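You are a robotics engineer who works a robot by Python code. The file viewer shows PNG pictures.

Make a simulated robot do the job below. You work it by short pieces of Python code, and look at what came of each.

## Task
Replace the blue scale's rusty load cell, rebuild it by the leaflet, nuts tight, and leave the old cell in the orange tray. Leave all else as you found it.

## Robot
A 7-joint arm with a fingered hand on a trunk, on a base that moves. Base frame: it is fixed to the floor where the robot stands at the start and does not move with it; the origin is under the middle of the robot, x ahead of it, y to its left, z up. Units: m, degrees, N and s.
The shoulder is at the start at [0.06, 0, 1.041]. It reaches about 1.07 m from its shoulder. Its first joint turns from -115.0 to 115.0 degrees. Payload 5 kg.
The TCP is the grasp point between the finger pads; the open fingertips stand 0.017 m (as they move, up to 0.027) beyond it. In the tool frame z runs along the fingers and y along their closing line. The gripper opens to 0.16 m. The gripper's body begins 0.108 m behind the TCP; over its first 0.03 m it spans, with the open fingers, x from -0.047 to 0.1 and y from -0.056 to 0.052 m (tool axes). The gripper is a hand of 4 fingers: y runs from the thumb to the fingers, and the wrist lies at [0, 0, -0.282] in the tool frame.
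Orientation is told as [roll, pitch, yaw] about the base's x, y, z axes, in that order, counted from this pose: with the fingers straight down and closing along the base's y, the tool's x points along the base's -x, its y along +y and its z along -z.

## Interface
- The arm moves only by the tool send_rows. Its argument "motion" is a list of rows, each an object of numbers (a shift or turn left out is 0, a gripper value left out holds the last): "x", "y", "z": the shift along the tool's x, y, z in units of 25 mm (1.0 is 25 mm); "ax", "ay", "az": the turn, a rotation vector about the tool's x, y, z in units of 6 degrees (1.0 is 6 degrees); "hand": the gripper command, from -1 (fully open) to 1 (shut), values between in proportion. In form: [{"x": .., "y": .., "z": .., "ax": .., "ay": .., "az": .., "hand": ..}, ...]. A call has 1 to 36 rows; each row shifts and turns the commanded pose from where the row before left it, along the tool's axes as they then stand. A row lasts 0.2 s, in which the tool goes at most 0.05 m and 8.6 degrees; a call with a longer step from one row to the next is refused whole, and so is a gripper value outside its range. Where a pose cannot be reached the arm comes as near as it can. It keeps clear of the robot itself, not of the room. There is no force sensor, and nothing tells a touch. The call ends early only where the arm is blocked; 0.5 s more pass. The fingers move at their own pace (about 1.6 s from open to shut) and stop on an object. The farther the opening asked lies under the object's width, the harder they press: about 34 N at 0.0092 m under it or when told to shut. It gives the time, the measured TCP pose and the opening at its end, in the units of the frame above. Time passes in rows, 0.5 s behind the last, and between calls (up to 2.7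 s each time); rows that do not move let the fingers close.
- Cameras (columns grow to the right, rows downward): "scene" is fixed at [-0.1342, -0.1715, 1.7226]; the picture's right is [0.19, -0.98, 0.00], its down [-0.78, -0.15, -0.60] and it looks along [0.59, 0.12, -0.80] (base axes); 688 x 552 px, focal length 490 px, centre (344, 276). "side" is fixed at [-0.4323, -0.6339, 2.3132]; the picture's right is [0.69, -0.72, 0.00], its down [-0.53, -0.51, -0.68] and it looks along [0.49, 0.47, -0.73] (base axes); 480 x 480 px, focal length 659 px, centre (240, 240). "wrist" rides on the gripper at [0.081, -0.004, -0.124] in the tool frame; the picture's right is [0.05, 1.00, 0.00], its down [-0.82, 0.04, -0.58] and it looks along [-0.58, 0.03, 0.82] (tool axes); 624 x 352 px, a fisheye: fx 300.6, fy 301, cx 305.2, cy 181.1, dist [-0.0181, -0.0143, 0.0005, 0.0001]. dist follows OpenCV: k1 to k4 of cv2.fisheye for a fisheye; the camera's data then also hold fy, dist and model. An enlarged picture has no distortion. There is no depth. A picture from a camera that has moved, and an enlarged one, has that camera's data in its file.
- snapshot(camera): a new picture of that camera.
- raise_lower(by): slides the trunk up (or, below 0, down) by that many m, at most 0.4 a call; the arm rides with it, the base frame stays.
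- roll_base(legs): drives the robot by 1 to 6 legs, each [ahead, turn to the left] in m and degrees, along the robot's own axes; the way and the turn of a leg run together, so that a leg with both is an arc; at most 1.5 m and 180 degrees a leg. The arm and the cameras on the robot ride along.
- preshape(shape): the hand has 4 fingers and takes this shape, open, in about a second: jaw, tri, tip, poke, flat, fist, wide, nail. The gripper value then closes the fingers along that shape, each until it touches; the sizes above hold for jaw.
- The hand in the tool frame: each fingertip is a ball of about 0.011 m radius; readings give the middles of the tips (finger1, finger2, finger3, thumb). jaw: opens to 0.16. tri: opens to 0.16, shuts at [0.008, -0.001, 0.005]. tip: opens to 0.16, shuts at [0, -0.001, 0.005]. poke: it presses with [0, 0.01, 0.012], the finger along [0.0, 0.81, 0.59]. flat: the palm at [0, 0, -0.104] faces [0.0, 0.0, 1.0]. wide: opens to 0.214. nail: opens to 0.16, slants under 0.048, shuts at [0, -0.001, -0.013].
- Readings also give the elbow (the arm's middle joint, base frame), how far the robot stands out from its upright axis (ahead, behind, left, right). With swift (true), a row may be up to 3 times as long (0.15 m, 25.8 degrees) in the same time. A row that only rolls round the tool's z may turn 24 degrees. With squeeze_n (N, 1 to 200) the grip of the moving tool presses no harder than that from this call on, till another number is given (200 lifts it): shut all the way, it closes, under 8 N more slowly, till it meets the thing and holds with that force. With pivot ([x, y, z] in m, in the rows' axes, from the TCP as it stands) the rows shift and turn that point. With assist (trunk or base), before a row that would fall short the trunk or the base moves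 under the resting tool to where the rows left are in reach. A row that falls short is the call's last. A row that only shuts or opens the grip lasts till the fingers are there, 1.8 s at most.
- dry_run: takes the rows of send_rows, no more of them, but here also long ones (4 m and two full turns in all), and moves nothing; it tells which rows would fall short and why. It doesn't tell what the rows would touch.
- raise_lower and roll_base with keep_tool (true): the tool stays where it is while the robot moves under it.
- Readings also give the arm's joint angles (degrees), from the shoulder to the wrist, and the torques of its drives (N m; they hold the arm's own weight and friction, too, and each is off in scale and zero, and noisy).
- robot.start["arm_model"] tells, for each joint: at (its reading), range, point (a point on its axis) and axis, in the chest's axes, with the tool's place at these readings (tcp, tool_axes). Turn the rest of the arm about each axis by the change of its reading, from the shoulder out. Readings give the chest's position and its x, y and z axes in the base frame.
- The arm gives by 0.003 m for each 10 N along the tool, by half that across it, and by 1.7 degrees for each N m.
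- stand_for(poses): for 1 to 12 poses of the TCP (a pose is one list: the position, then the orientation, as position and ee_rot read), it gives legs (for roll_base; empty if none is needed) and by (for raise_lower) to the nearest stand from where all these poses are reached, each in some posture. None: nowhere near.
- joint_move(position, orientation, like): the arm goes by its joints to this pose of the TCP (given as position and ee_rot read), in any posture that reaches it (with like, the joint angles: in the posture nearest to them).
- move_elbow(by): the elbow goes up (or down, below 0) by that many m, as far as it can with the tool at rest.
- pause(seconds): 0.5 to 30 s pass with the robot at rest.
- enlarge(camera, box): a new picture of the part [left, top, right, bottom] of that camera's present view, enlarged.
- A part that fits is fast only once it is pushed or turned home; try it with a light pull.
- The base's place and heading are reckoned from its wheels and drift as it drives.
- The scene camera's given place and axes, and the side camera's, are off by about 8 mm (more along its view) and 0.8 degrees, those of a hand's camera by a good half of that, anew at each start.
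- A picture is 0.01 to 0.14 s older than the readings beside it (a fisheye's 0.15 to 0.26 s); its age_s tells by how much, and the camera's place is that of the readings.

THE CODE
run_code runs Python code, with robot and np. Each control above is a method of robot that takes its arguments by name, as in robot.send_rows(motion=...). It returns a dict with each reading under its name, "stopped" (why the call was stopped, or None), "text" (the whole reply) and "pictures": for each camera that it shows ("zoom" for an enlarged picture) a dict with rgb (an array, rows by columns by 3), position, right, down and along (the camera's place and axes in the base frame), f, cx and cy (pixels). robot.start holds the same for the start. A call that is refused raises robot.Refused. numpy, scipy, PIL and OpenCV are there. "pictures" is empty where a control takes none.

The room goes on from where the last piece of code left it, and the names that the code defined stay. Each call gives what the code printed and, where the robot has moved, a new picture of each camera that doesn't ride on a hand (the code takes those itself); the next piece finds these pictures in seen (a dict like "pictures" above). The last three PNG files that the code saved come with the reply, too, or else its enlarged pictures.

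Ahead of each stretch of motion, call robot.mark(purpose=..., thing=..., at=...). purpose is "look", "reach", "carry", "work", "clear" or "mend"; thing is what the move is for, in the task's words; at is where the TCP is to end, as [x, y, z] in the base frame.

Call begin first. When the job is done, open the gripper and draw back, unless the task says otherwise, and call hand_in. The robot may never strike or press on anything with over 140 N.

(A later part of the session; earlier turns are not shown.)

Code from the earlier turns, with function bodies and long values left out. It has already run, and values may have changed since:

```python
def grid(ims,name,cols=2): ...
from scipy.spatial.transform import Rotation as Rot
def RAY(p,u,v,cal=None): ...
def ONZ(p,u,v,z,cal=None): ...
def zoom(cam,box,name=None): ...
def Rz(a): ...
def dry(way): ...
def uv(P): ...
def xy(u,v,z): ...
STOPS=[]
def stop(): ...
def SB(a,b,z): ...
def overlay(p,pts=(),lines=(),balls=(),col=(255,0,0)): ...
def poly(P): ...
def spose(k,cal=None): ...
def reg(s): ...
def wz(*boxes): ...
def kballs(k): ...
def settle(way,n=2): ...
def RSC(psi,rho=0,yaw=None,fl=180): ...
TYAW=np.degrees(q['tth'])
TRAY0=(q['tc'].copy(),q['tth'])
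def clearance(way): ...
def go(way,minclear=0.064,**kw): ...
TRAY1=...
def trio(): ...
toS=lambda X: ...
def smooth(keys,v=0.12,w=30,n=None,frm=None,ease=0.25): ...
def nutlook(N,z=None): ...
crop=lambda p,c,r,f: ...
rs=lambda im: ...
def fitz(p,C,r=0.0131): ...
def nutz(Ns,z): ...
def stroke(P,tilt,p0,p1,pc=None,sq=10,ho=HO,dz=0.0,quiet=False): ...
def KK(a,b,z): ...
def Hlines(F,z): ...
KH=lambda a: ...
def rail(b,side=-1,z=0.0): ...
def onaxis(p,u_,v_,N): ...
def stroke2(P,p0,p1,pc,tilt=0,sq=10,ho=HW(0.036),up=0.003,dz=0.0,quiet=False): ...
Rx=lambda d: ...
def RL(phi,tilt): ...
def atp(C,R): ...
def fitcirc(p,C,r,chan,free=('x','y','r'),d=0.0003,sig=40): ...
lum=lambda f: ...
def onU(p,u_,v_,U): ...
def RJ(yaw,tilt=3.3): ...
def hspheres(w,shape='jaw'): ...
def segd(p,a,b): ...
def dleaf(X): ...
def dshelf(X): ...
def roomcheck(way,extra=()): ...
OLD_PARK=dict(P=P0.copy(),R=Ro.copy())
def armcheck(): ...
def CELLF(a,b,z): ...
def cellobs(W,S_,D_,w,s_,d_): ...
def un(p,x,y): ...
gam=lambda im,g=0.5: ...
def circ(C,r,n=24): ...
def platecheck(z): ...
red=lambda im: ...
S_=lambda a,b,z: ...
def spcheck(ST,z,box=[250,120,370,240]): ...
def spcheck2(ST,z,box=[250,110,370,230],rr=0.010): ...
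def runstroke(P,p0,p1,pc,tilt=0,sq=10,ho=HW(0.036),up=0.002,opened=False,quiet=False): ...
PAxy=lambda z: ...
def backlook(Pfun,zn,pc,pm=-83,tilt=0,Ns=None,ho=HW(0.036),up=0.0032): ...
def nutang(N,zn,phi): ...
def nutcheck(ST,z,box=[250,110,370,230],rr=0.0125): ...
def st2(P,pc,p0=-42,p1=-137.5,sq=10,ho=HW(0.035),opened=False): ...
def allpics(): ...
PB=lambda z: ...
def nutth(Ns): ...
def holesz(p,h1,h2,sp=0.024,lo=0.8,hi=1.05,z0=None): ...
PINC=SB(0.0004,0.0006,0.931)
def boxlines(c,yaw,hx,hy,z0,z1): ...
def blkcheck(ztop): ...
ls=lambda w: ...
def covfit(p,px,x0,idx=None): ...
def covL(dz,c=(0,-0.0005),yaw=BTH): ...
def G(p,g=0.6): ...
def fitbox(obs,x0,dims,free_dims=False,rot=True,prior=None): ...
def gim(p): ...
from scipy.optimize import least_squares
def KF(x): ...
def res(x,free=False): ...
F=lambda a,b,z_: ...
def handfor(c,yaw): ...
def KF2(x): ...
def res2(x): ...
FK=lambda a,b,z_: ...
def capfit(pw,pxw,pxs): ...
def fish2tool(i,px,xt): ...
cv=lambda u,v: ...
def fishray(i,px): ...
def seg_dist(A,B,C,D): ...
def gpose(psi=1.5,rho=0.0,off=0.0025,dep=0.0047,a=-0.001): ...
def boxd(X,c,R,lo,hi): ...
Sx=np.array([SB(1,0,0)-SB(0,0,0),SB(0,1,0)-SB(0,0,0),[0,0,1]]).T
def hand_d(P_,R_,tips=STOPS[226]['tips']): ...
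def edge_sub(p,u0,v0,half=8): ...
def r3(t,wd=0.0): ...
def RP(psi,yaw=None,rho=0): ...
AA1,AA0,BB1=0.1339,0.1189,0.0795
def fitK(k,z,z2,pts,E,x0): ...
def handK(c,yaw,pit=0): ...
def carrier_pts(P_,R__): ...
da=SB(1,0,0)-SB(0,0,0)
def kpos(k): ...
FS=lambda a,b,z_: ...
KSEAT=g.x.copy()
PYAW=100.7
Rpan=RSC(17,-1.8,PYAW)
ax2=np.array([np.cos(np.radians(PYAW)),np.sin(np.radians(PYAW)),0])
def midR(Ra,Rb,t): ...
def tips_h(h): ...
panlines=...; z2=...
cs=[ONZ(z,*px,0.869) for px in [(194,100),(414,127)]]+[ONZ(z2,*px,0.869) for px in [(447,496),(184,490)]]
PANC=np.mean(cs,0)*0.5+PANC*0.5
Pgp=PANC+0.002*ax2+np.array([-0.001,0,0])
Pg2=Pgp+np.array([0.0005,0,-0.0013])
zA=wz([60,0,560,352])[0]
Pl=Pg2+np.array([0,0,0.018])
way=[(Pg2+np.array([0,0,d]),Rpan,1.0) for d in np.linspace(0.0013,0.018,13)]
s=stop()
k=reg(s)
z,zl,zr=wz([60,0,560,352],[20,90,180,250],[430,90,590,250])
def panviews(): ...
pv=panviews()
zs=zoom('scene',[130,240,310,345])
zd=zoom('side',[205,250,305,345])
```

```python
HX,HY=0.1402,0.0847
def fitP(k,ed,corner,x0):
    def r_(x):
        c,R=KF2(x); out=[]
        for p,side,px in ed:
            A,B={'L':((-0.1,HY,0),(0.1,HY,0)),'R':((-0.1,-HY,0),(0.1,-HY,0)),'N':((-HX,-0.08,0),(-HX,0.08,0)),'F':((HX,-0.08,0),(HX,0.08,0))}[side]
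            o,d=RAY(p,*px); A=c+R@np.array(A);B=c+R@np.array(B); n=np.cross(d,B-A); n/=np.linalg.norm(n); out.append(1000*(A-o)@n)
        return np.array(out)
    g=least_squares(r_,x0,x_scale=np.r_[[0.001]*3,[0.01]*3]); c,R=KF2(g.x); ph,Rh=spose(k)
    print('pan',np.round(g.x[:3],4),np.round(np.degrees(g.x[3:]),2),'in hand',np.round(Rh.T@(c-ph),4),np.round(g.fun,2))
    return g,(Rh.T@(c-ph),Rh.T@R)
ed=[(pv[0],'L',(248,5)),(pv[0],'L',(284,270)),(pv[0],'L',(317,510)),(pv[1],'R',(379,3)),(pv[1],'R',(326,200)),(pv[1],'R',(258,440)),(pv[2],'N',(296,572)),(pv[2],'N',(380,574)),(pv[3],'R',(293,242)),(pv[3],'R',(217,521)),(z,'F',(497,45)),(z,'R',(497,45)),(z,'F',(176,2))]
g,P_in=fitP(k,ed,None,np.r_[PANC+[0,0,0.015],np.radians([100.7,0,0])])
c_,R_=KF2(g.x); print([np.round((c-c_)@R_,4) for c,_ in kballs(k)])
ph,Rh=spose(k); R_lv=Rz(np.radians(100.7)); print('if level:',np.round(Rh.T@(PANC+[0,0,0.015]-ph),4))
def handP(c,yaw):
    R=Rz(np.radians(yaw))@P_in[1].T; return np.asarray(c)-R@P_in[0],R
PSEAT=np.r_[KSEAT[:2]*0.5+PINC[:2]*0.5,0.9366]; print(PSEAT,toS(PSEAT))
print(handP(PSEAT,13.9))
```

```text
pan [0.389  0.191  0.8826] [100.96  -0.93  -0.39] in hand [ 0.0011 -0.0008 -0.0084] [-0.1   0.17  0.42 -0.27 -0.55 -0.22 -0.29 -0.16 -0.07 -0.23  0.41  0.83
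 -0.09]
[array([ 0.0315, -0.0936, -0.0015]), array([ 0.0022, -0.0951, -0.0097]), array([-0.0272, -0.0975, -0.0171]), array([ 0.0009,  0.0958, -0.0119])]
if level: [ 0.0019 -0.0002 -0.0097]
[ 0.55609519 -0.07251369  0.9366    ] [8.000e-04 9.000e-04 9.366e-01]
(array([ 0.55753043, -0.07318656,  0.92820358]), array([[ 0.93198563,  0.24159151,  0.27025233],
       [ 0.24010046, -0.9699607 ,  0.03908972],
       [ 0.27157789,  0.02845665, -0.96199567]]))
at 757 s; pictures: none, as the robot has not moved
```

```python
def handP2(c,yaw,pit):
    R=Rot.from_euler('ZYX',[yaw,pit,0],degrees=True).as_matrix()@P_in[1].T; return np.asarray(c)-R@P_in[0],R
c0=g.x[:3].copy()
Ppre,Rpre=handP2(np.r_[PSEAT[:2],0.9615],13.9,-0.5); Ppre=Ppre-np.array([0.0007,0.0007,0.0005])
keys=[(*handP2(c0+xy(0.006,-0.004,0.045)-xy(0,0,0),99.5,-0.9),1.0),(*handP2(xy(0.445,0.04,0.975),70,-1.5),1.0),(*handP2(xy(0.512,-0.12,0.974),26,-1.5),1.0),(Ppre,Rpre,1.0)]
way=smooth(keys,v=0.09,w=28)
tp=STOPS[-1]['tips']
def scale_d(X): return min(boxd(X,SB(0,0,0),Sx,(-0.14,-0.082,0.8),(0.14,0.082,0.918)),boxd(X,SB(0,0,0),Sx,(-0.135,-0.017,0.8),(0.135,0.017,0.934)),boxd(X,SB(0,0,0),Sx,(-0.135,-0.081,0.8),(-0.118,0.081,0.934)),boxd(X,SB(0,0,0),Sx,(0.118,-0.081,0.8),(0.135,0.081,0.934)))
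rim=np.array([(a,b,-0.012) for a in np.linspace(-HX,HX,15) for b in (-HY,HY)]+[(a,b,-0.012) for b in np.linspace(-HY,HY,11) for a in (-HX,HX)])
print(len(way),clearance(way))
print([(round(float(min(scale_d(P_+R_@t-[0,0,0.016]) for t in tp)),3),round(float(min(scale_d(X) for X in P_+(P_in[0]+rim@P_in[1].T)@R_.T)),3)) for P_,R_,_ in way])
r=dry(way[:36])
if 'every row' in r['text'] and len(way)<=35:
    robot.mark(purpose='carry',thing='steel pan',at=Ppre.tolist())
    go(settle(way,1),squeeze_n=200)
    s=stop();k=reg(s); z=wz([60,0,560,352])[0]; pv=panviews(); zd=zoom('side',[290,240,430,380]); zs=zoom('scene',[295,170,455,320])
    grid([gim(p) for p in pv]+[gim(z)],'z.png',3); grid([gim(zs),gim(zd)],'z2.png',2)
```

```text
28 0.06784832286829214
[(0.184, 0.071), (0.183, 0.071), (0.183, 0.07), (0.181, 0.069), (0.179, 0.067), (0.176, 0.064), (0.163, 0.053), (0.142, 0.04), (0.118, 0.032), (0.093, 0.028), (0.07, 0.025), (0.05, 0.025), (0.033, 0.025), (0.023, 0.025), (0.023, 0.025), (0.023, 0.025), (0.01, 0.025), (0.007, 0.025), (0.007, 0.025), (0.015, 0.025), (0.022, 0.025), (0.022, 0.025), (0.019, 0.023), (0.016, 0.02), (0.015, 0.017), (0.016, 0.015), (0.017, 0.015), (0.018, 0.014)]
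every row is in reach
fingertips at the last pose, as now bent (base frame): [[0.608, -0.157, 0.962], [0.581, -0.165, 0.953], [0.553, -0.174, 0.946], [0.534, 0.02, 0.95]]
t 763.3 pos [0.5586, -0.074, 0.954] rot [2.0, 16.6, -165.7] err mm [ 1.7 -0.1  1.4] deg [-0.2 -0.4 -0.2] w 0.1575 stopped None
   j [3.2, 6.6, -8.7, 119.1, -1.6, 45.4, 45.1] tq [-0.89, -15.18, 0.51, -12.96, 0.0, -0.64, -0.33] elbow [0.1426, -0.0122, 1.4231] chest 1.0406
stop 243 read-cmd [ 1.7 -0.1  1.4] [-0.19 -0.4  -0.23] cam-cmd [ 0.9 -0.   1.2] [-0.21 -0.25  0.01] tips [[0.0303, 0.0924, 0.0052], [-0.0003, 0.094, 0.0041], [-0.0298, 0.0944, 0.0019], [-0.0007, -0.0977, -0.0001]]
at 763 s; pictures: scene, side, z.png, z2.png
```

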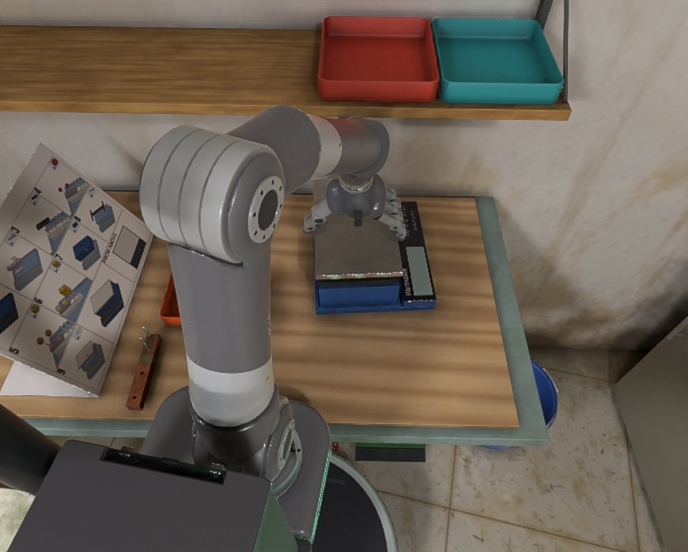

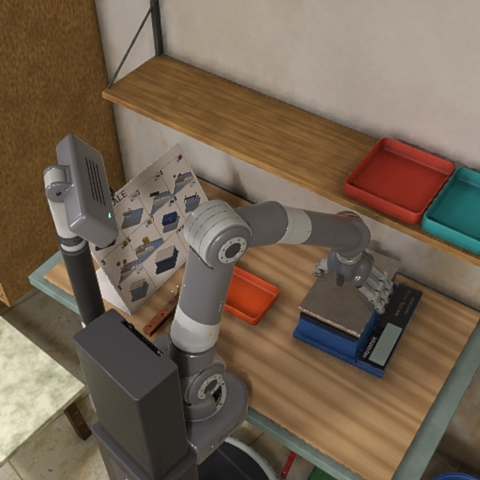

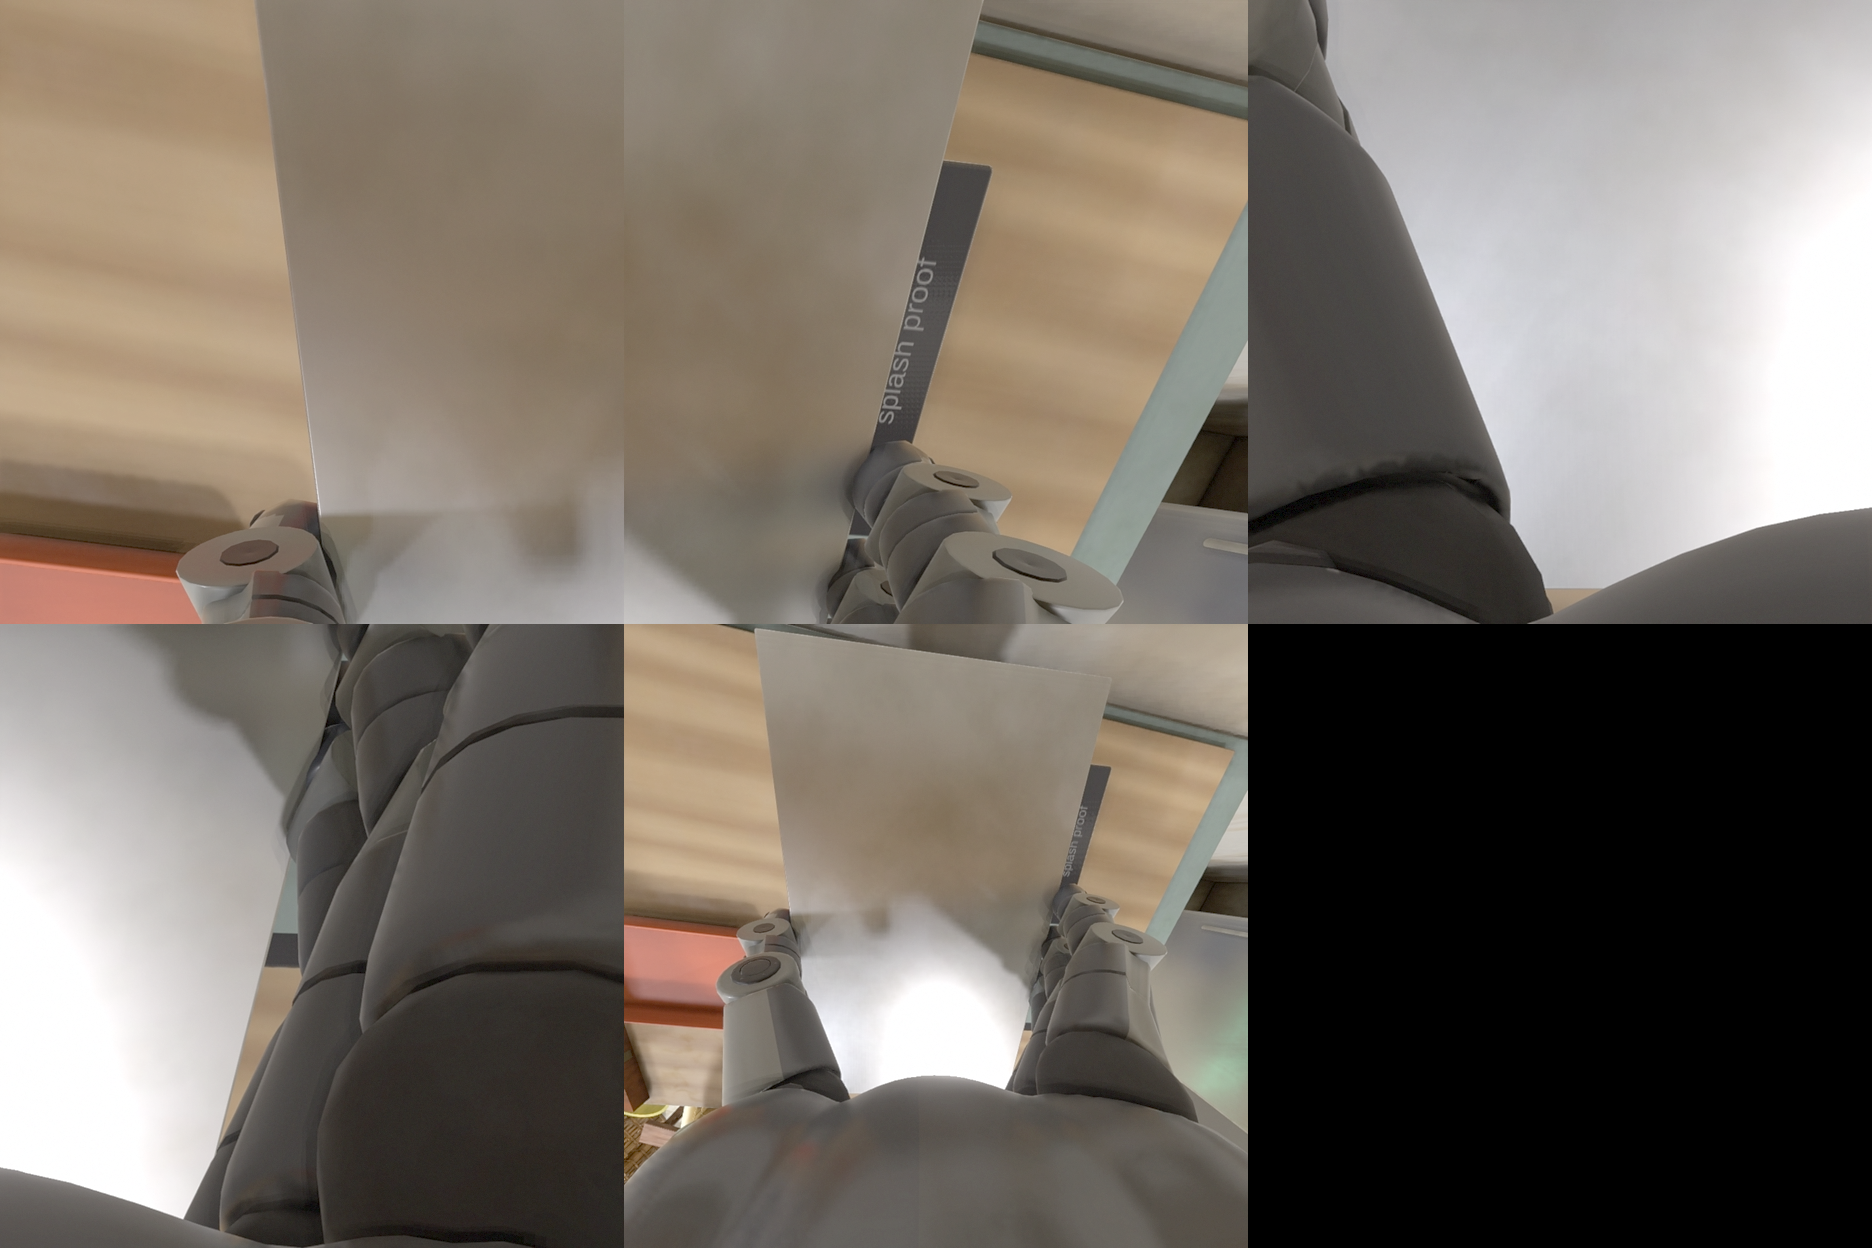

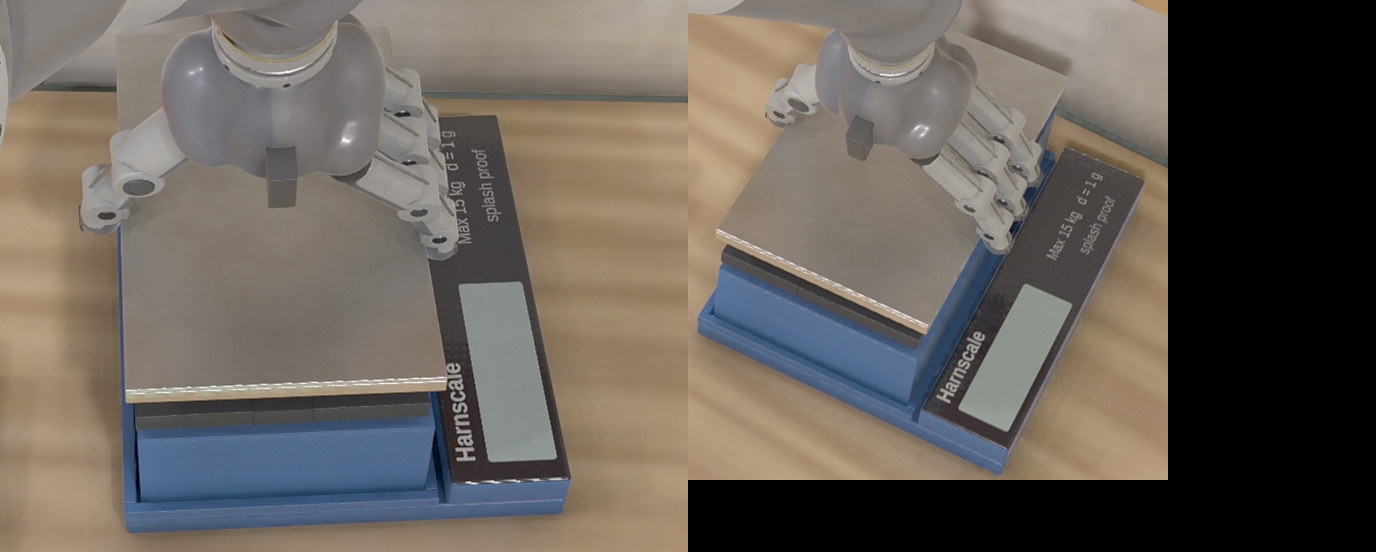

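```python
ed=[(pv[0],'L',(256,5)),(pv[0],'L',(288,270)),(pv[0],'L',(317,505)),(pv[1],'R',(359,3)),(pv[1],'R',(319,160)),(pv[1],'R',(247,445)),(pv[2],'N',(297,588)),(pv[2],'N',(374,590)),(pv[3],'R',(290,234)),(pv[3],'R',(218,523)),(z,'F',(487,54)),(z,'R',(487,54)),(z,'F',(131,5)),(z,'L',(131,5))]
g,P_in=fitP(k,ed,None,np.r_[PSEAT[:2],0.96,np.radians([13.9,0,0])])
c_,R_=KF2(g.x); print(toS(c_),[np.round((c-c_)@R_,4) for c,_ in kballs(k)])
FP=lambda a,b,z_:c_+R_@np.array([a,b,z_])
PLs=poly([FP(a*HX,b*HY,0) for a,b in((1,1),(1,-1),(-1,-1),(-1,1))])+[(FP(-HX,HY,-0.012),FP(-HX,-HY,-0.012))]
cS,RS_=KF2(KSEAT); FKS=lambda a,b,z_:cS+RS_@np.array([a,b,z_])
KL=[(FKS(-AA1,BB1,0),FKS(-AA1,-BB1,0)),(FKS(-AA1,BB1,-0.012),FKS(-AA1,-BB1,-0.012)),(FKS(-AA1,BB1,0),FKS(-AA1,BB1,-0.012)),(FKS(-AA1,-BB1,0),FKS(-AA1,-BB1,-0.012))]
zs2=zoom('scene',[308,255,412,300]); zd2=zoom('side',[292,290,372,350])
grid([overlay(G(zs2),lines=PLs+KL),overlay(G(zd2),lines=PLs+KL)],'z2.png',2)
```

```text
pan [ 0.557  -0.0725  0.9612] [13.7   0.91  0.14] in hand [ 0.0013 -0.0014 -0.0073] [-0.    0.15  0.2  -0.19 -0.13 -0.14 -0.24 -0.02 -0.02 -0.18  0.24  0.36
 -0.04 -0.05]
[1.700e-03 7.000e-04 9.612e-01] [array([ 0.0316, -0.0938,  0.0001]), array([ 0.0021, -0.0958, -0.0079]), array([-0.0267, -0.0965, -0.0147]), array([ 0.    ,  0.096 , -0.0109])]
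at 763 s; pictures: z2.png
```

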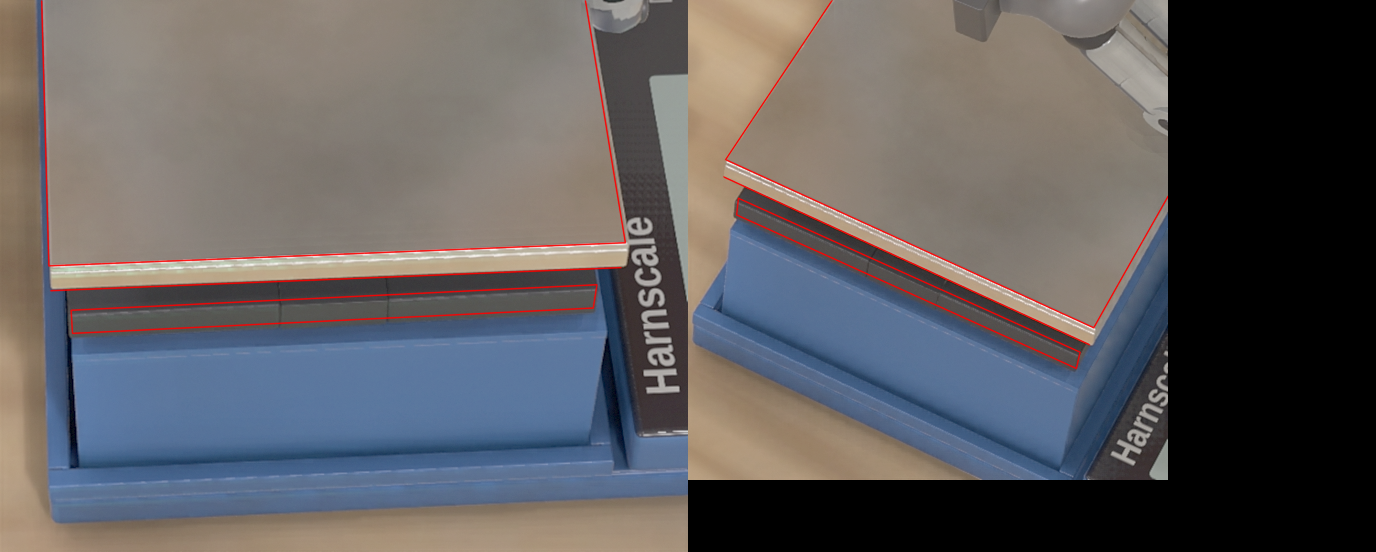

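```python
Pd,Rd=handP2(SB(0.001,0.0012,0.9366),14.0,0.1); Pd=Pd-np.array([0.0008,0.0003,0.0008])
Pm_,Rm_=handP2(SB(0.001,0.0012,0.951),14.0,0.1); Pm_=Pm_-np.array([0.0008,0.0003,0.0008])
way=smooth([(Pm_,Rm_,1.0),(Pd,Rd,1.0)],v=0.02,w=5)
print(len(way),clearance(way),Pd)
robot.mark(purpose='carry',thing='steel pan',at=Pd.tolist())
go(settle(way,1),squeeze_n=200)
s=stop();k=reg(s); z=wz([60,0,560,352])[0]
c_,R_=SB(0.001,0.0012,0.9366),Rz(np.radians(14.0))
PLs=poly([FP(a*HX,b*HY,0) for a,b in((1,1),(1,-1),(-1,-1),(-1,1))])+[(FP(-HX,HY,-0.012),FP(-HX,-HY,-0.012))]
zs2=zoom('scene',[308,255,412,300]); zd2=zoom('side',[292,290,372,350])
grid([overlay(G(zs2),lines=PLs),overlay(G(zd2),lines=PLs),overlay(G(z),lines=PLs)],'z2.png',2)
```

```text
9 0.06811592644345628 [ 0.55669563 -0.07392231  0.92849856]
t 765.4 pos [0.5579, -0.0734, 0.9301] rot [2.5, 17.2, -165.3] err mm [1.2 0.5 1.6] deg [-0.4  0.  -0.2] w 0.1575 stopped None
   j [3.4, 8.1, -8.5, 121.5, 1.3, 39.8, 45.2] tq [0.11, -15.56, 0.61, -12.48, 0.07, -0.53, -0.39] elbow [0.1533, -0.0112, 1.4179] chest 1.0407
stop 244 read-cmd [1.2 0.5 1.6] [-0.36  0.04 -0.17] cam-cmd [0.6 1.  1.7] [-0.5   0.02 -0.01] tips [[0.0303, 0.0924, 0.0052], [0.0003, 0.0933, 0.0039], [-0.0301, 0.094, 0.0014], [-0.0007, -0.0977, -0.0001]]
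at 765 s; pictures: scene, side, z2.png
```

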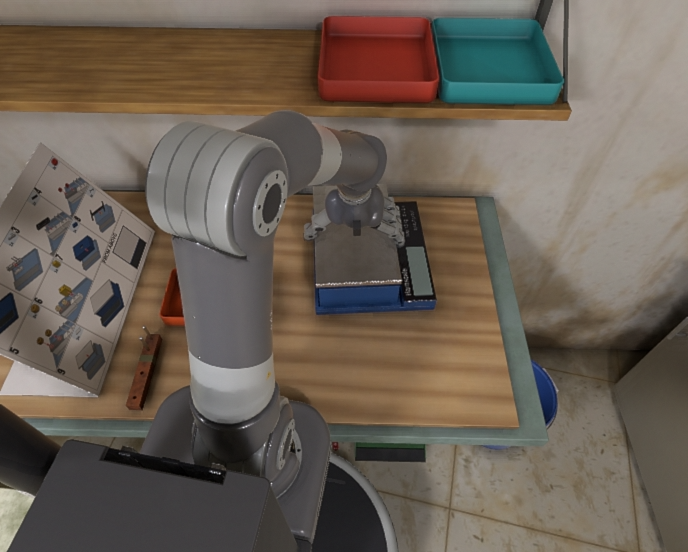

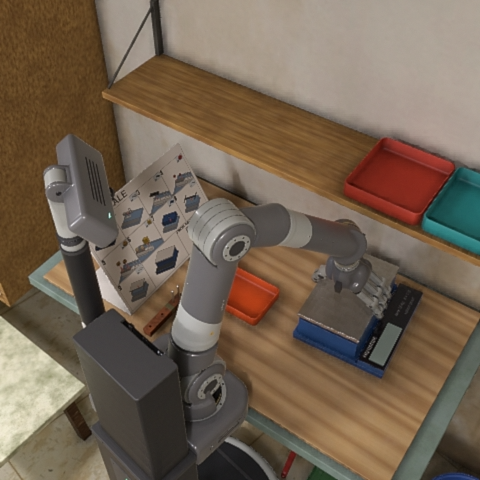

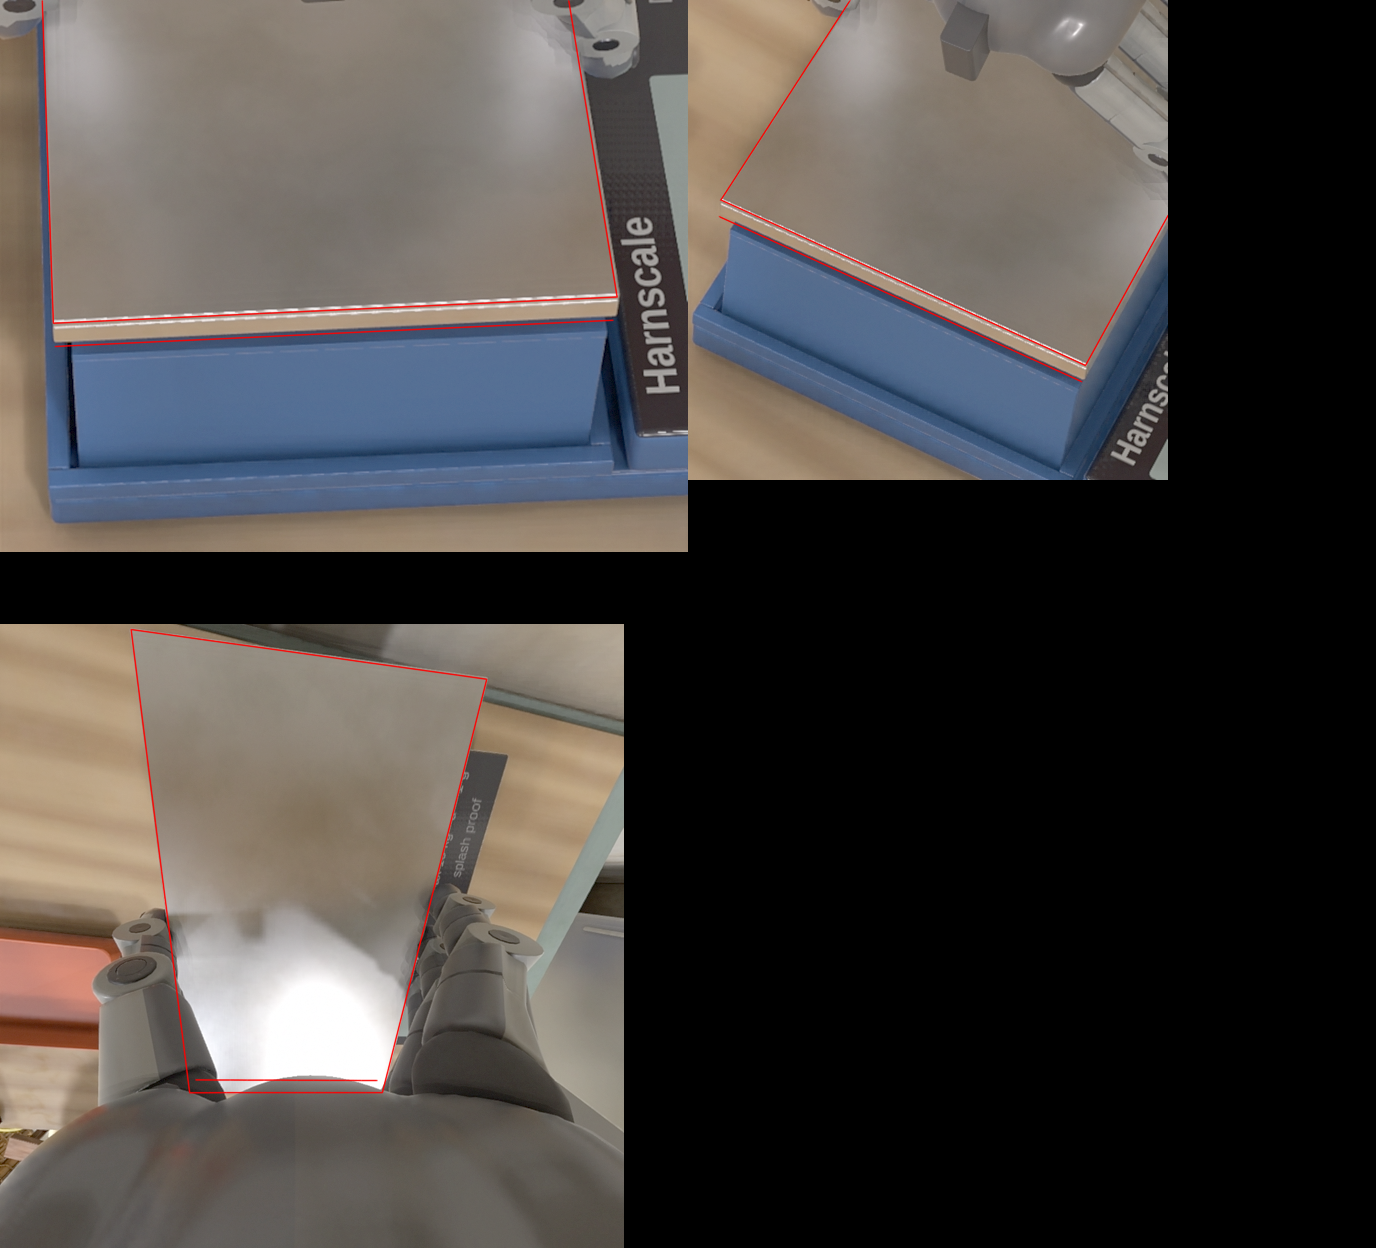

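```python
Pd2=Pd+np.array([0,0,-0.0022])
robot.mark(purpose='carry',thing='steel pan',at=Pd2.tolist())
go([((Pd+Pd2)/2,Rd,1.0),(Pd2,Rd,1.0),(Pd2,Rd,1.0)],squeeze_n=200)
robot.mark(purpose='clear',thing='steel pan',at=Pd2.tolist())
go([(Pd2,Rd,-0.82),(Pd2,Rd,-0.82)],squeeze_n=200)
s=stop();k=reg(s); z=wz([60,0,560,352])[0]
zs2=zoom('scene',[308,255,412,300]); zd2=zoom('side',[292,290,372,350]); zo=zoom('scene',[105,300,200,420])
OLDL=boxlines(xy(0.237,0.243,0)[:2],np.radians(9.4),0.0765,0.0125,0.8334,0.8554)
grid([overlay(G(zs2),lines=PLs),overlay(G(zd2),lines=PLs),overlay(G(z),lines=PLs),overlay(zo,lines=OLDL)],'z2.png',2)
for i in range(60,125):
    r=STOPS[i]['r']
    if r['shape']=='jaw' and r['position'][0]<0.3: print(i,r['clock'],'w',r['gripper_width'],r['position'],r['ee_rot'],r['fingertips'],r['joint angles'])
print(OLD_PARK,TRAY0,TRAY1,TYAW)
```

```text
t 766.1 pos [0.5574, -0.0736, 0.9296] rot [2.5, 17.3, -165.3] err mm [0.7 0.3 3.3] deg [-0.3 -0.1 -0.2] w 0.1575 stopped None
   j [3.5, 8.1, -8.4, 121.6, 1.5, 39.6, 45.0] tq [0.19, -12.66, 0.61, -10.69, -0.03, -0.3, -0.42] elbow [0.1537, -0.0136, 1.4183] chest 1.0408
t 767.8 pos [0.5561, -0.0737, 0.9259] rot [2.5, 17.2, -165.3] err mm [-0.6  0.2 -0.4] deg [-0.4  0.  -0.2] w 0.1949 stopped None
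   j [3.4, 8.3, -8.4, 121.7, 1.5, 39.4, 45.2] tq [-0.35, -13.5, 0.54, -10.87, -0.06, -0.36, -0.33] elbow [0.155, -0.0116, 1.4187] chest 1.0407
stop 245 read-cmd [-0.6  0.2 -0.4] [-0.36  0.04 -0.17] cam-cmd [0.3 0.9 0.7] [-0.35 -0.09 -0.03] tips [[0.0304, 0.1084, -0.0051], [0.0003, 0.1078, -0.006], [-0.0297, 0.1095, -0.005], [0.0, -0.1113, -0.0082]]
109 374.9 w 0.0197 [0.1935, 0.28, 0.854] [2.6, -3.2, 9.2] [[0.0299, 0.018, 0.006], [0.0002, 0.0179, 0.0055], [-0.0298, 0.0182, 0.0069], [-0.0002, -0.0255, 0.004]] [-34.5, -2.2, 30.8, 145.7, -9.7, 37.4, -43.4]
110 376.1 w 0.0425 [0.193, 0.2789, 0.8529] [2.6, -3.3, 9.2] [[0.0304, 0.0311, 0.0077], [-0.0005, 0.0315, 0.0059], [-0.03, 0.0309, 0.0076], [-0.0006, -0.0346, 0.0039]] [-34.5, -2.3, 30.8, 145.8, -9.7, 37.3, -43.4]
{'P': array([0.1941037 , 0.2784632 , 0.85343051]), 'R': array([[-0.98493624, -0.1656477 ,  0.04961284],
       [-0.16305514,  0.98522307,  0.05242643],
       [-0.05756403,  0.04354706, -0.99739162]])} (array([0.62379534, 0.16370589]), np.float64(0.15991297461014872)) {'c': array([0.39228259, 0.19104421]), 'th': np.float64(0.17623597671523022)} 9.162338534544213
at 768 s; pictures: scene, side, z2.png
```

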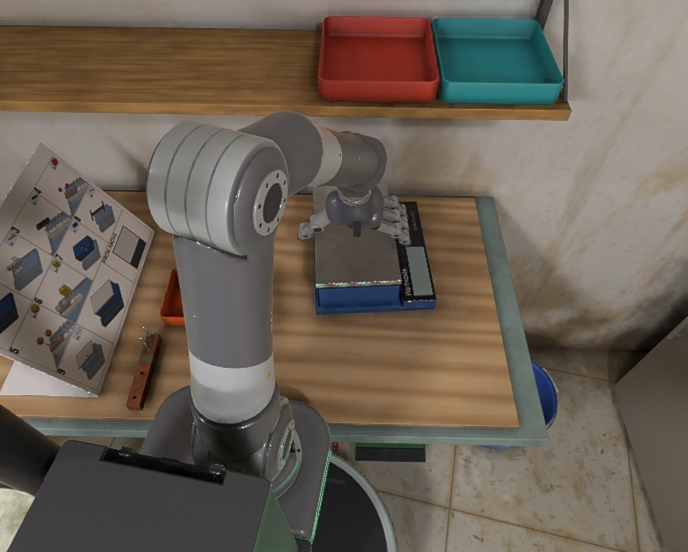

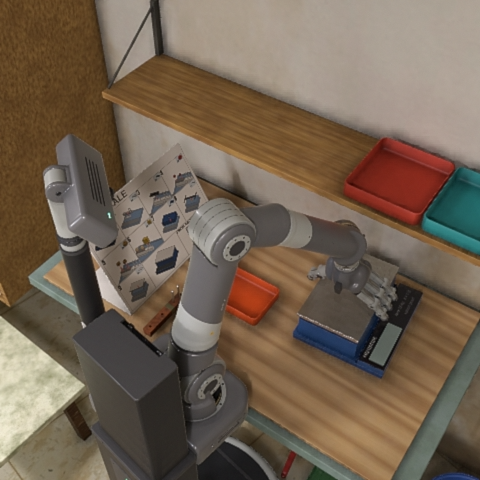

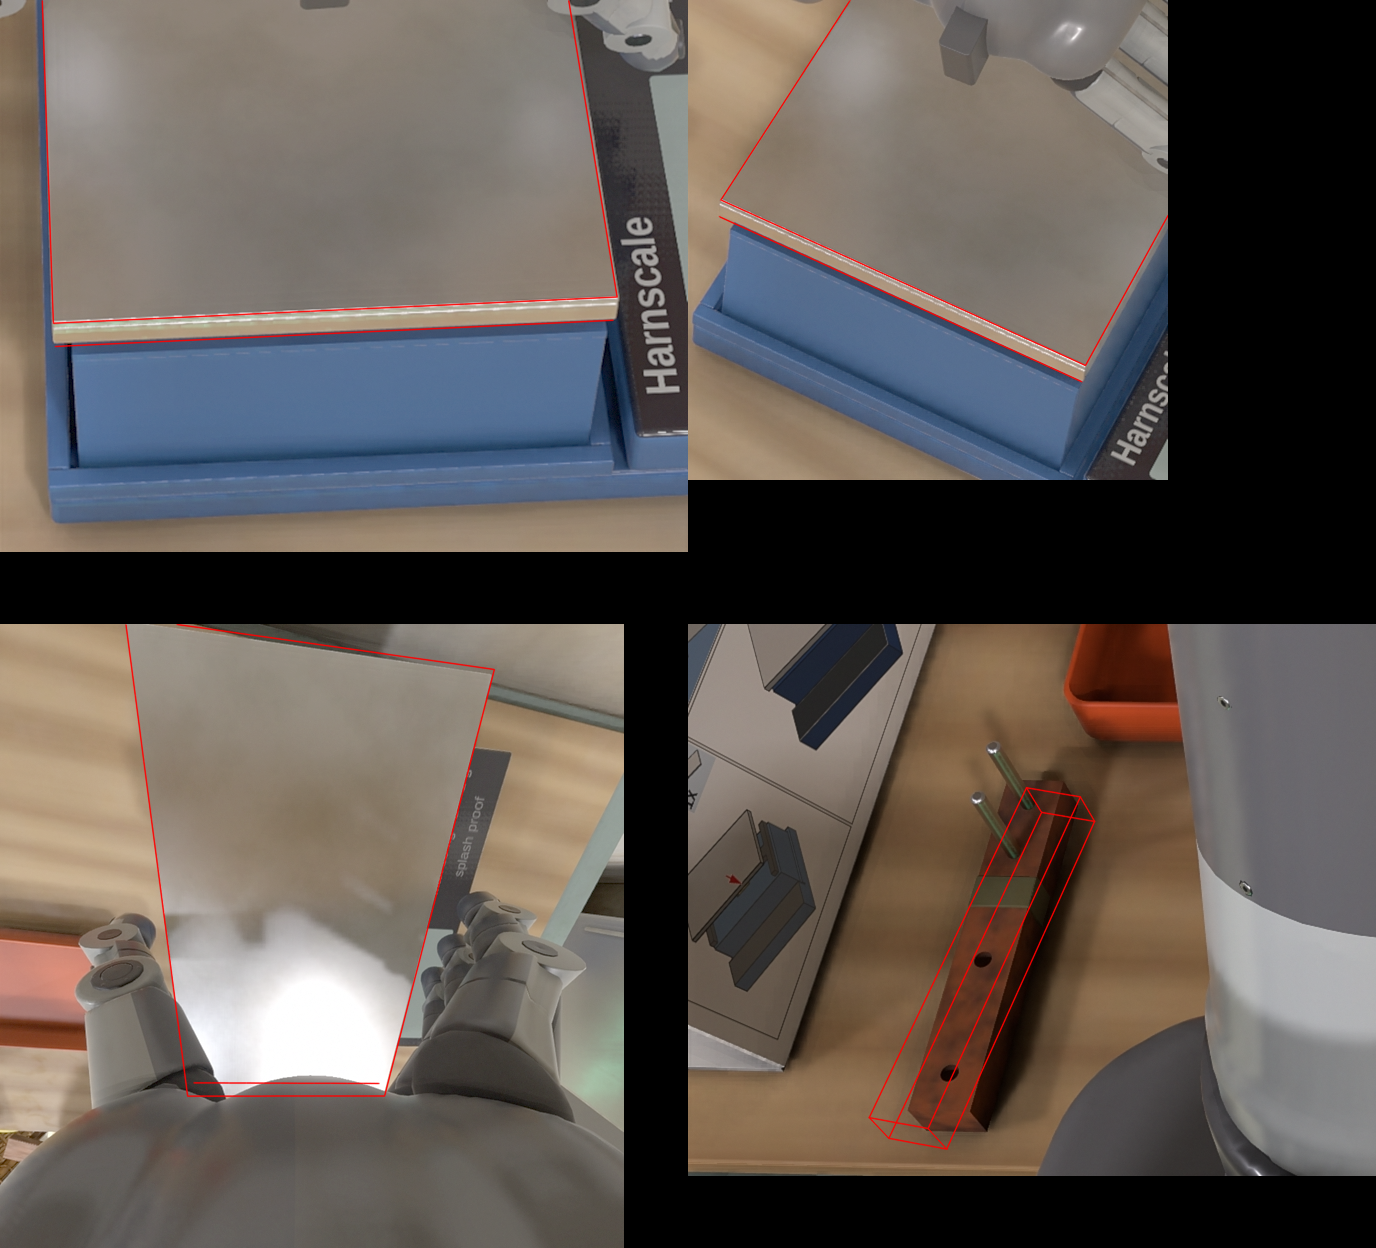

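```python
oc=[ONZ(zo,*px,0.8554) for px in [(221,485),(282,487),(371,158),(320,156)]]
OC=np.mean(oc,0); d_=(oc[2]+oc[3]-oc[0]-oc[1])/2; OYAW=np.degrees(np.arctan2(d_[1],d_[0])); print(np.round(uv(OC),4),OYAW,np.linalg.norm(d_))
HWW=lambda w:1-2*w/0.214
Ro2=RSC(0,-1,9.4,180)
Pab=np.r_[OC[:2],0.905]
keys=[(Pd2+np.array([0,0,0.036])-0.008*da,Rd,-0.82),(xy(0.46,-0.075,0.985),midR(Rd,Ro2,0.25),-0.5),(xy(0.30,0.16,0.985),midR(Rd,Ro2,0.85),HWW(0.05)),(np.r_[OC[:2],0.95],Ro2,HWW(0.044)),(Pab,Ro2,HWW(0.044))]
way=smooth(keys,v=0.2,w=30)
def tips_w(h):
    w_=0.107*(1-h)/2+0.012; zt=0.006 if w_<0.09 else -0.005
    return np.array([[0.03,w_,zt],[0,w_,zt],[-0.03,w_,zt],[0,-w_,zt]])
def obst(X): return min(boxd(X,SB(0,0,0),Sx,(-0.14,-0.085,0.8),(0.142,0.086,0.9366)),boxd(X,xy(0.2925,0.241,0),Rz(np.radians(9.4)),(-0.016,-0.003,0.8),(0.016,0.003,0.905)))
print(len(way),clearance(way)); print([round(float(min(obst(P_+R_@t) for t in tips_w(h_))),3) for P_,R_,h_ in way])
r=dry(way)
if 'every row' in r['text']:
    robot.mark(purpose='reach',thing='old load cell',at=Pab.tolist())
    go(settle(way,1),squeeze_n=22)
    s=stop();k=reg(s); z,z2=wz([200,40,420,300],[60,0,560,352])
    def bl(c,yaw,hx,hy,zz):
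        R=Rz(np.radians(yaw)); return poly([np.r_[c[:2],zz]+R@np.array([a*hx,b*hy,0]) for a,b in((1,1),(1,-1),(-1,-1),(-1,1))])
    TL=bl(TRAY1['c'],np.degrees(TRAY1['th']),0.065,0.11,0.8663)
    zs=zoom('scene',[145,240,300,345])
    grid([overlay(G(z),lines=bl(OC,OYAW,0.0765,0.0125,0.8554)),overlay(z2,lines=TL),overlay(zs,lines=TL)],'z.png',2)
```

```text
[0.2426 0.2407 0.8554] 9.512958473140321 0.15075728719322376
21 0.07714279847376725
[0.022, 0.023, 0.033, 0.036, 0.041, 0.048, 0.049, 0.039, 0.04, 0.064, 0.097, 0.126, 0.104, 0.088, 0.073, 0.063, 0.057, 0.044, 0.034, 0.032, 0.032]
would fall short: row 13 (row 13: joint 2 at its end (1 is at the shoulder); short by 0.037 m and 1.0 degrees; another posture of the arm reaches the last pose; with assist the robot looks for a place from which the rows are in reach)
fingertips at the last pose, as now bent (base frame): [[0.248, 0.176, 0.911], [0.218, 0.171, 0.912], [0.189, 0.165, 0.911], [0.183, 0.387, 0.91]]
at 768 s; pictures: scene, side
```

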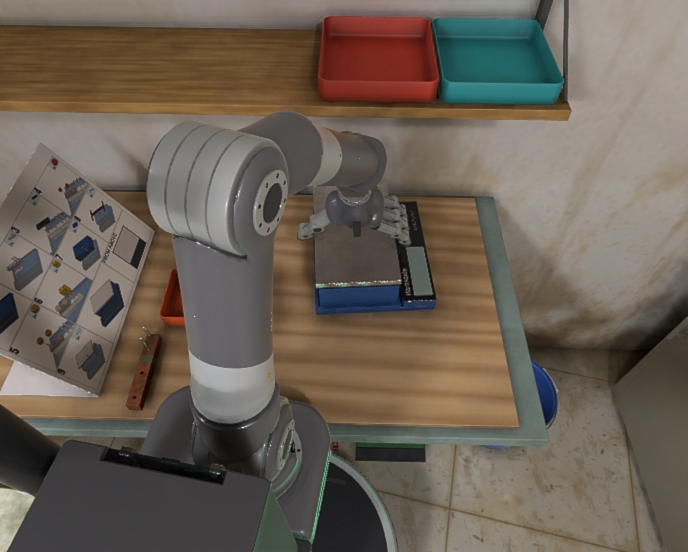

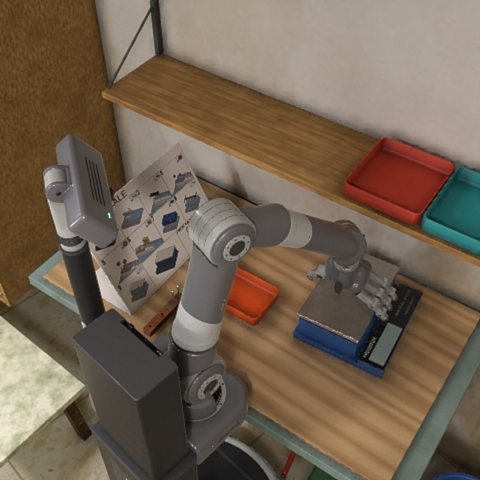

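```python
Pab=np.r_[OC[:2],0.895]
keys=[(Pd2+np.array([0,0,0.036])-0.008*da,Rd,-0.82),(xy(0.49,-0.06,0.975),midR(Rd,Ro2,0.25),-0.5),(xy(0.385,0.165,0.955),midR(Rd,Ro2,0.9),HWW(0.05)),(np.r_[OC[:2]+[0.022,0.002],0.93],Ro2,HWW(0.044)),(Pab,Ro2,HWW(0.044))]
way=smooth(keys,v=0.2,w=30)
print(len(way),clearance(way)); dd=[round(float(min(obst(P_+R_@t) for t in tips_w(h_))),3) for P_,R_,h_ in way]; print(dd)
print([np.round(uv(w_[0]),3).tolist() for w_ in way[-9:]])
r=dry(way)
```

```text
21 0.07736063802643989
[0.023, 0.023, 0.033, 0.033, 0.035, 0.038, 0.029, 0.028, 0.044, 0.085, 0.126, 0.13, 0.105, 0.076, 0.046, 0.034, 0.035, 0.035, 0.031, 0.031, 0.032]
[[0.393, 0.156, 0.957], [0.369, 0.18, 0.952], [0.336, 0.204, 0.948], [0.302, 0.225, 0.942], [0.275, 0.236, 0.935], [0.259, 0.24, 0.925], [0.249, 0.241, 0.909], [0.244, 0.241, 0.899], [0.243, 0.241, 0.895]]
every row is in reach
fingertips at the last pose, as now bent (base frame): [[0.248, 0.176, 0.901], [0.218, 0.171, 0.902], [0.189, 0.165, 0.901], [0.183, 0.387, 0.9]]
at 768 s; pictures: scene, side
```

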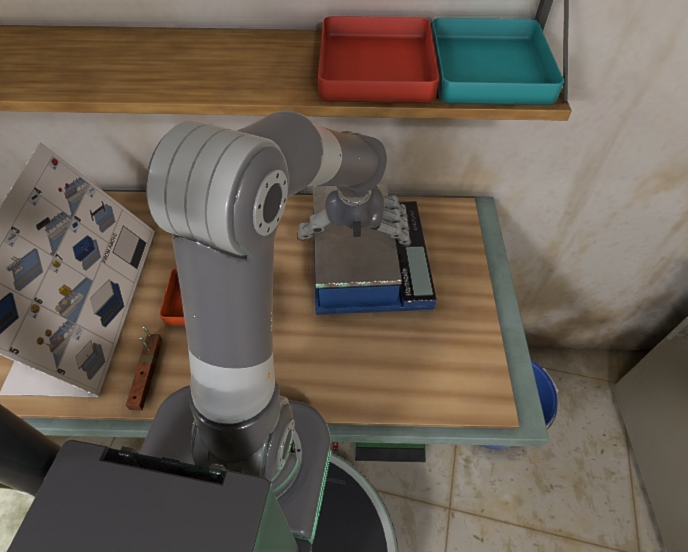

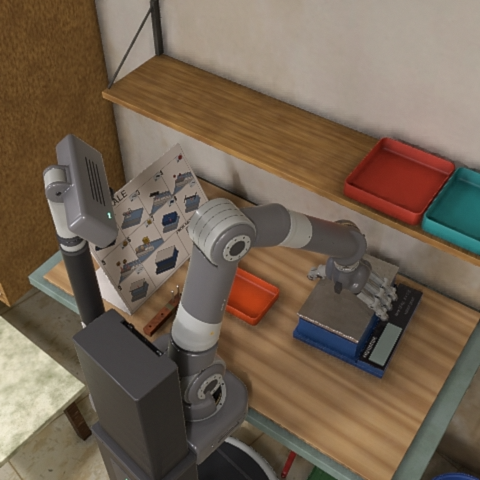

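```python
keys=[(Pd2+np.array([0,0,0.036])-0.008*da,Rd,-0.82),(xy(0.49,-0.06,0.978),midR(Rd,Ro2,0.25),-0.82),(xy(0.385,0.165,0.957),midR(Rd,Ro2,0.9),0.2),(np.r_[OC[:2]+[0.022,0.002],0.93],Ro2,HWW(0.044)),(Pab,Ro2,HWW(0.044))]
way=smooth(keys,v=0.19,w=30)
dd=[round(float(min(obst(P_+R_@t) for t in tips_w(h_))),3) for P_,R_,h_ in way]; print(len(way),clearance(way),dd)
r=dry(way)
def bl(c,yaw,hx,hy,zz):
    R=Rz(np.radians(yaw)); return poly([np.r_[c[:2],zz]+R@np.array([a*hx,b*hy,0]) for a,b in((1,1),(1,-1),(-1,-1),(-1,1))])
TL=bl(TRAY1['c'],np.degrees(TRAY1['th']),0.065,0.11,0.8663)
if 'every row' in r['text'] and min(dd[2:])>0.029:
    robot.mark(purpose='reach',thing='old load cell',at=Pab.tolist())
    go(settle(way,1),squeeze_n=22)
    s=stop();k=reg(s); z,z2=wz([200,40,420,300],[60,0,560,352])
    zs=zoom('scene',[145,240,300,345])
    grid([overlay(G(z),lines=bl(OC,OYAW,0.0755,0.0125,0.8554)),overlay(z2,lines=TL),overlay(zs,lines=TL)],'z.png',2)
```

```text
21 0.07740346685561529 [0.023, 0.023, 0.033, 0.036, 0.037, 0.042, 0.043, 0.042, 0.044, 0.07, 0.11, 0.124, 0.099, 0.074, 0.047, 0.038, 0.037, 0.035, 0.031, 0.031, 0.032]
every row is in reach
fingertips at the last pose, as now bent (base frame): [[0.248, 0.176, 0.901], [0.218, 0.171, 0.902], [0.189, 0.165, 0.901], [0.183, 0.387, 0.9]]
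t 772.6 pos [0.2006, 0.278, 0.8938] rot [1.2, 0.2, -170.4] err mm [ 0.6  0.9 -1.2] deg [-0.2 -0.2  0.2] w 0.0431 stopped None
   j [-33.8, -4.7, 29.3, 139.7, -12.0, 52.7, 128.2] tq [-0.38, -5.93, 0.15, -9.71, -0.15, 0.17, -0.35] elbow [0.0479, 0.0199, 1.431] chest 1.0405
stop 246 read-cmd [ 0.6  0.9 -1.2] [-0.16 -0.23  0.2 ] cam-cmd [ 0.8  1.5 -0.6] [-0.1  -0.25  0.33] tips [[0.03, 0.0307, 0.0058], [-0.0003, 0.0314, 0.0059], [-0.0305, 0.0313, 0.0063], [0.0, -0.0342, 0.0041]]
at 773 s; pictures: scene, side, z.png
```

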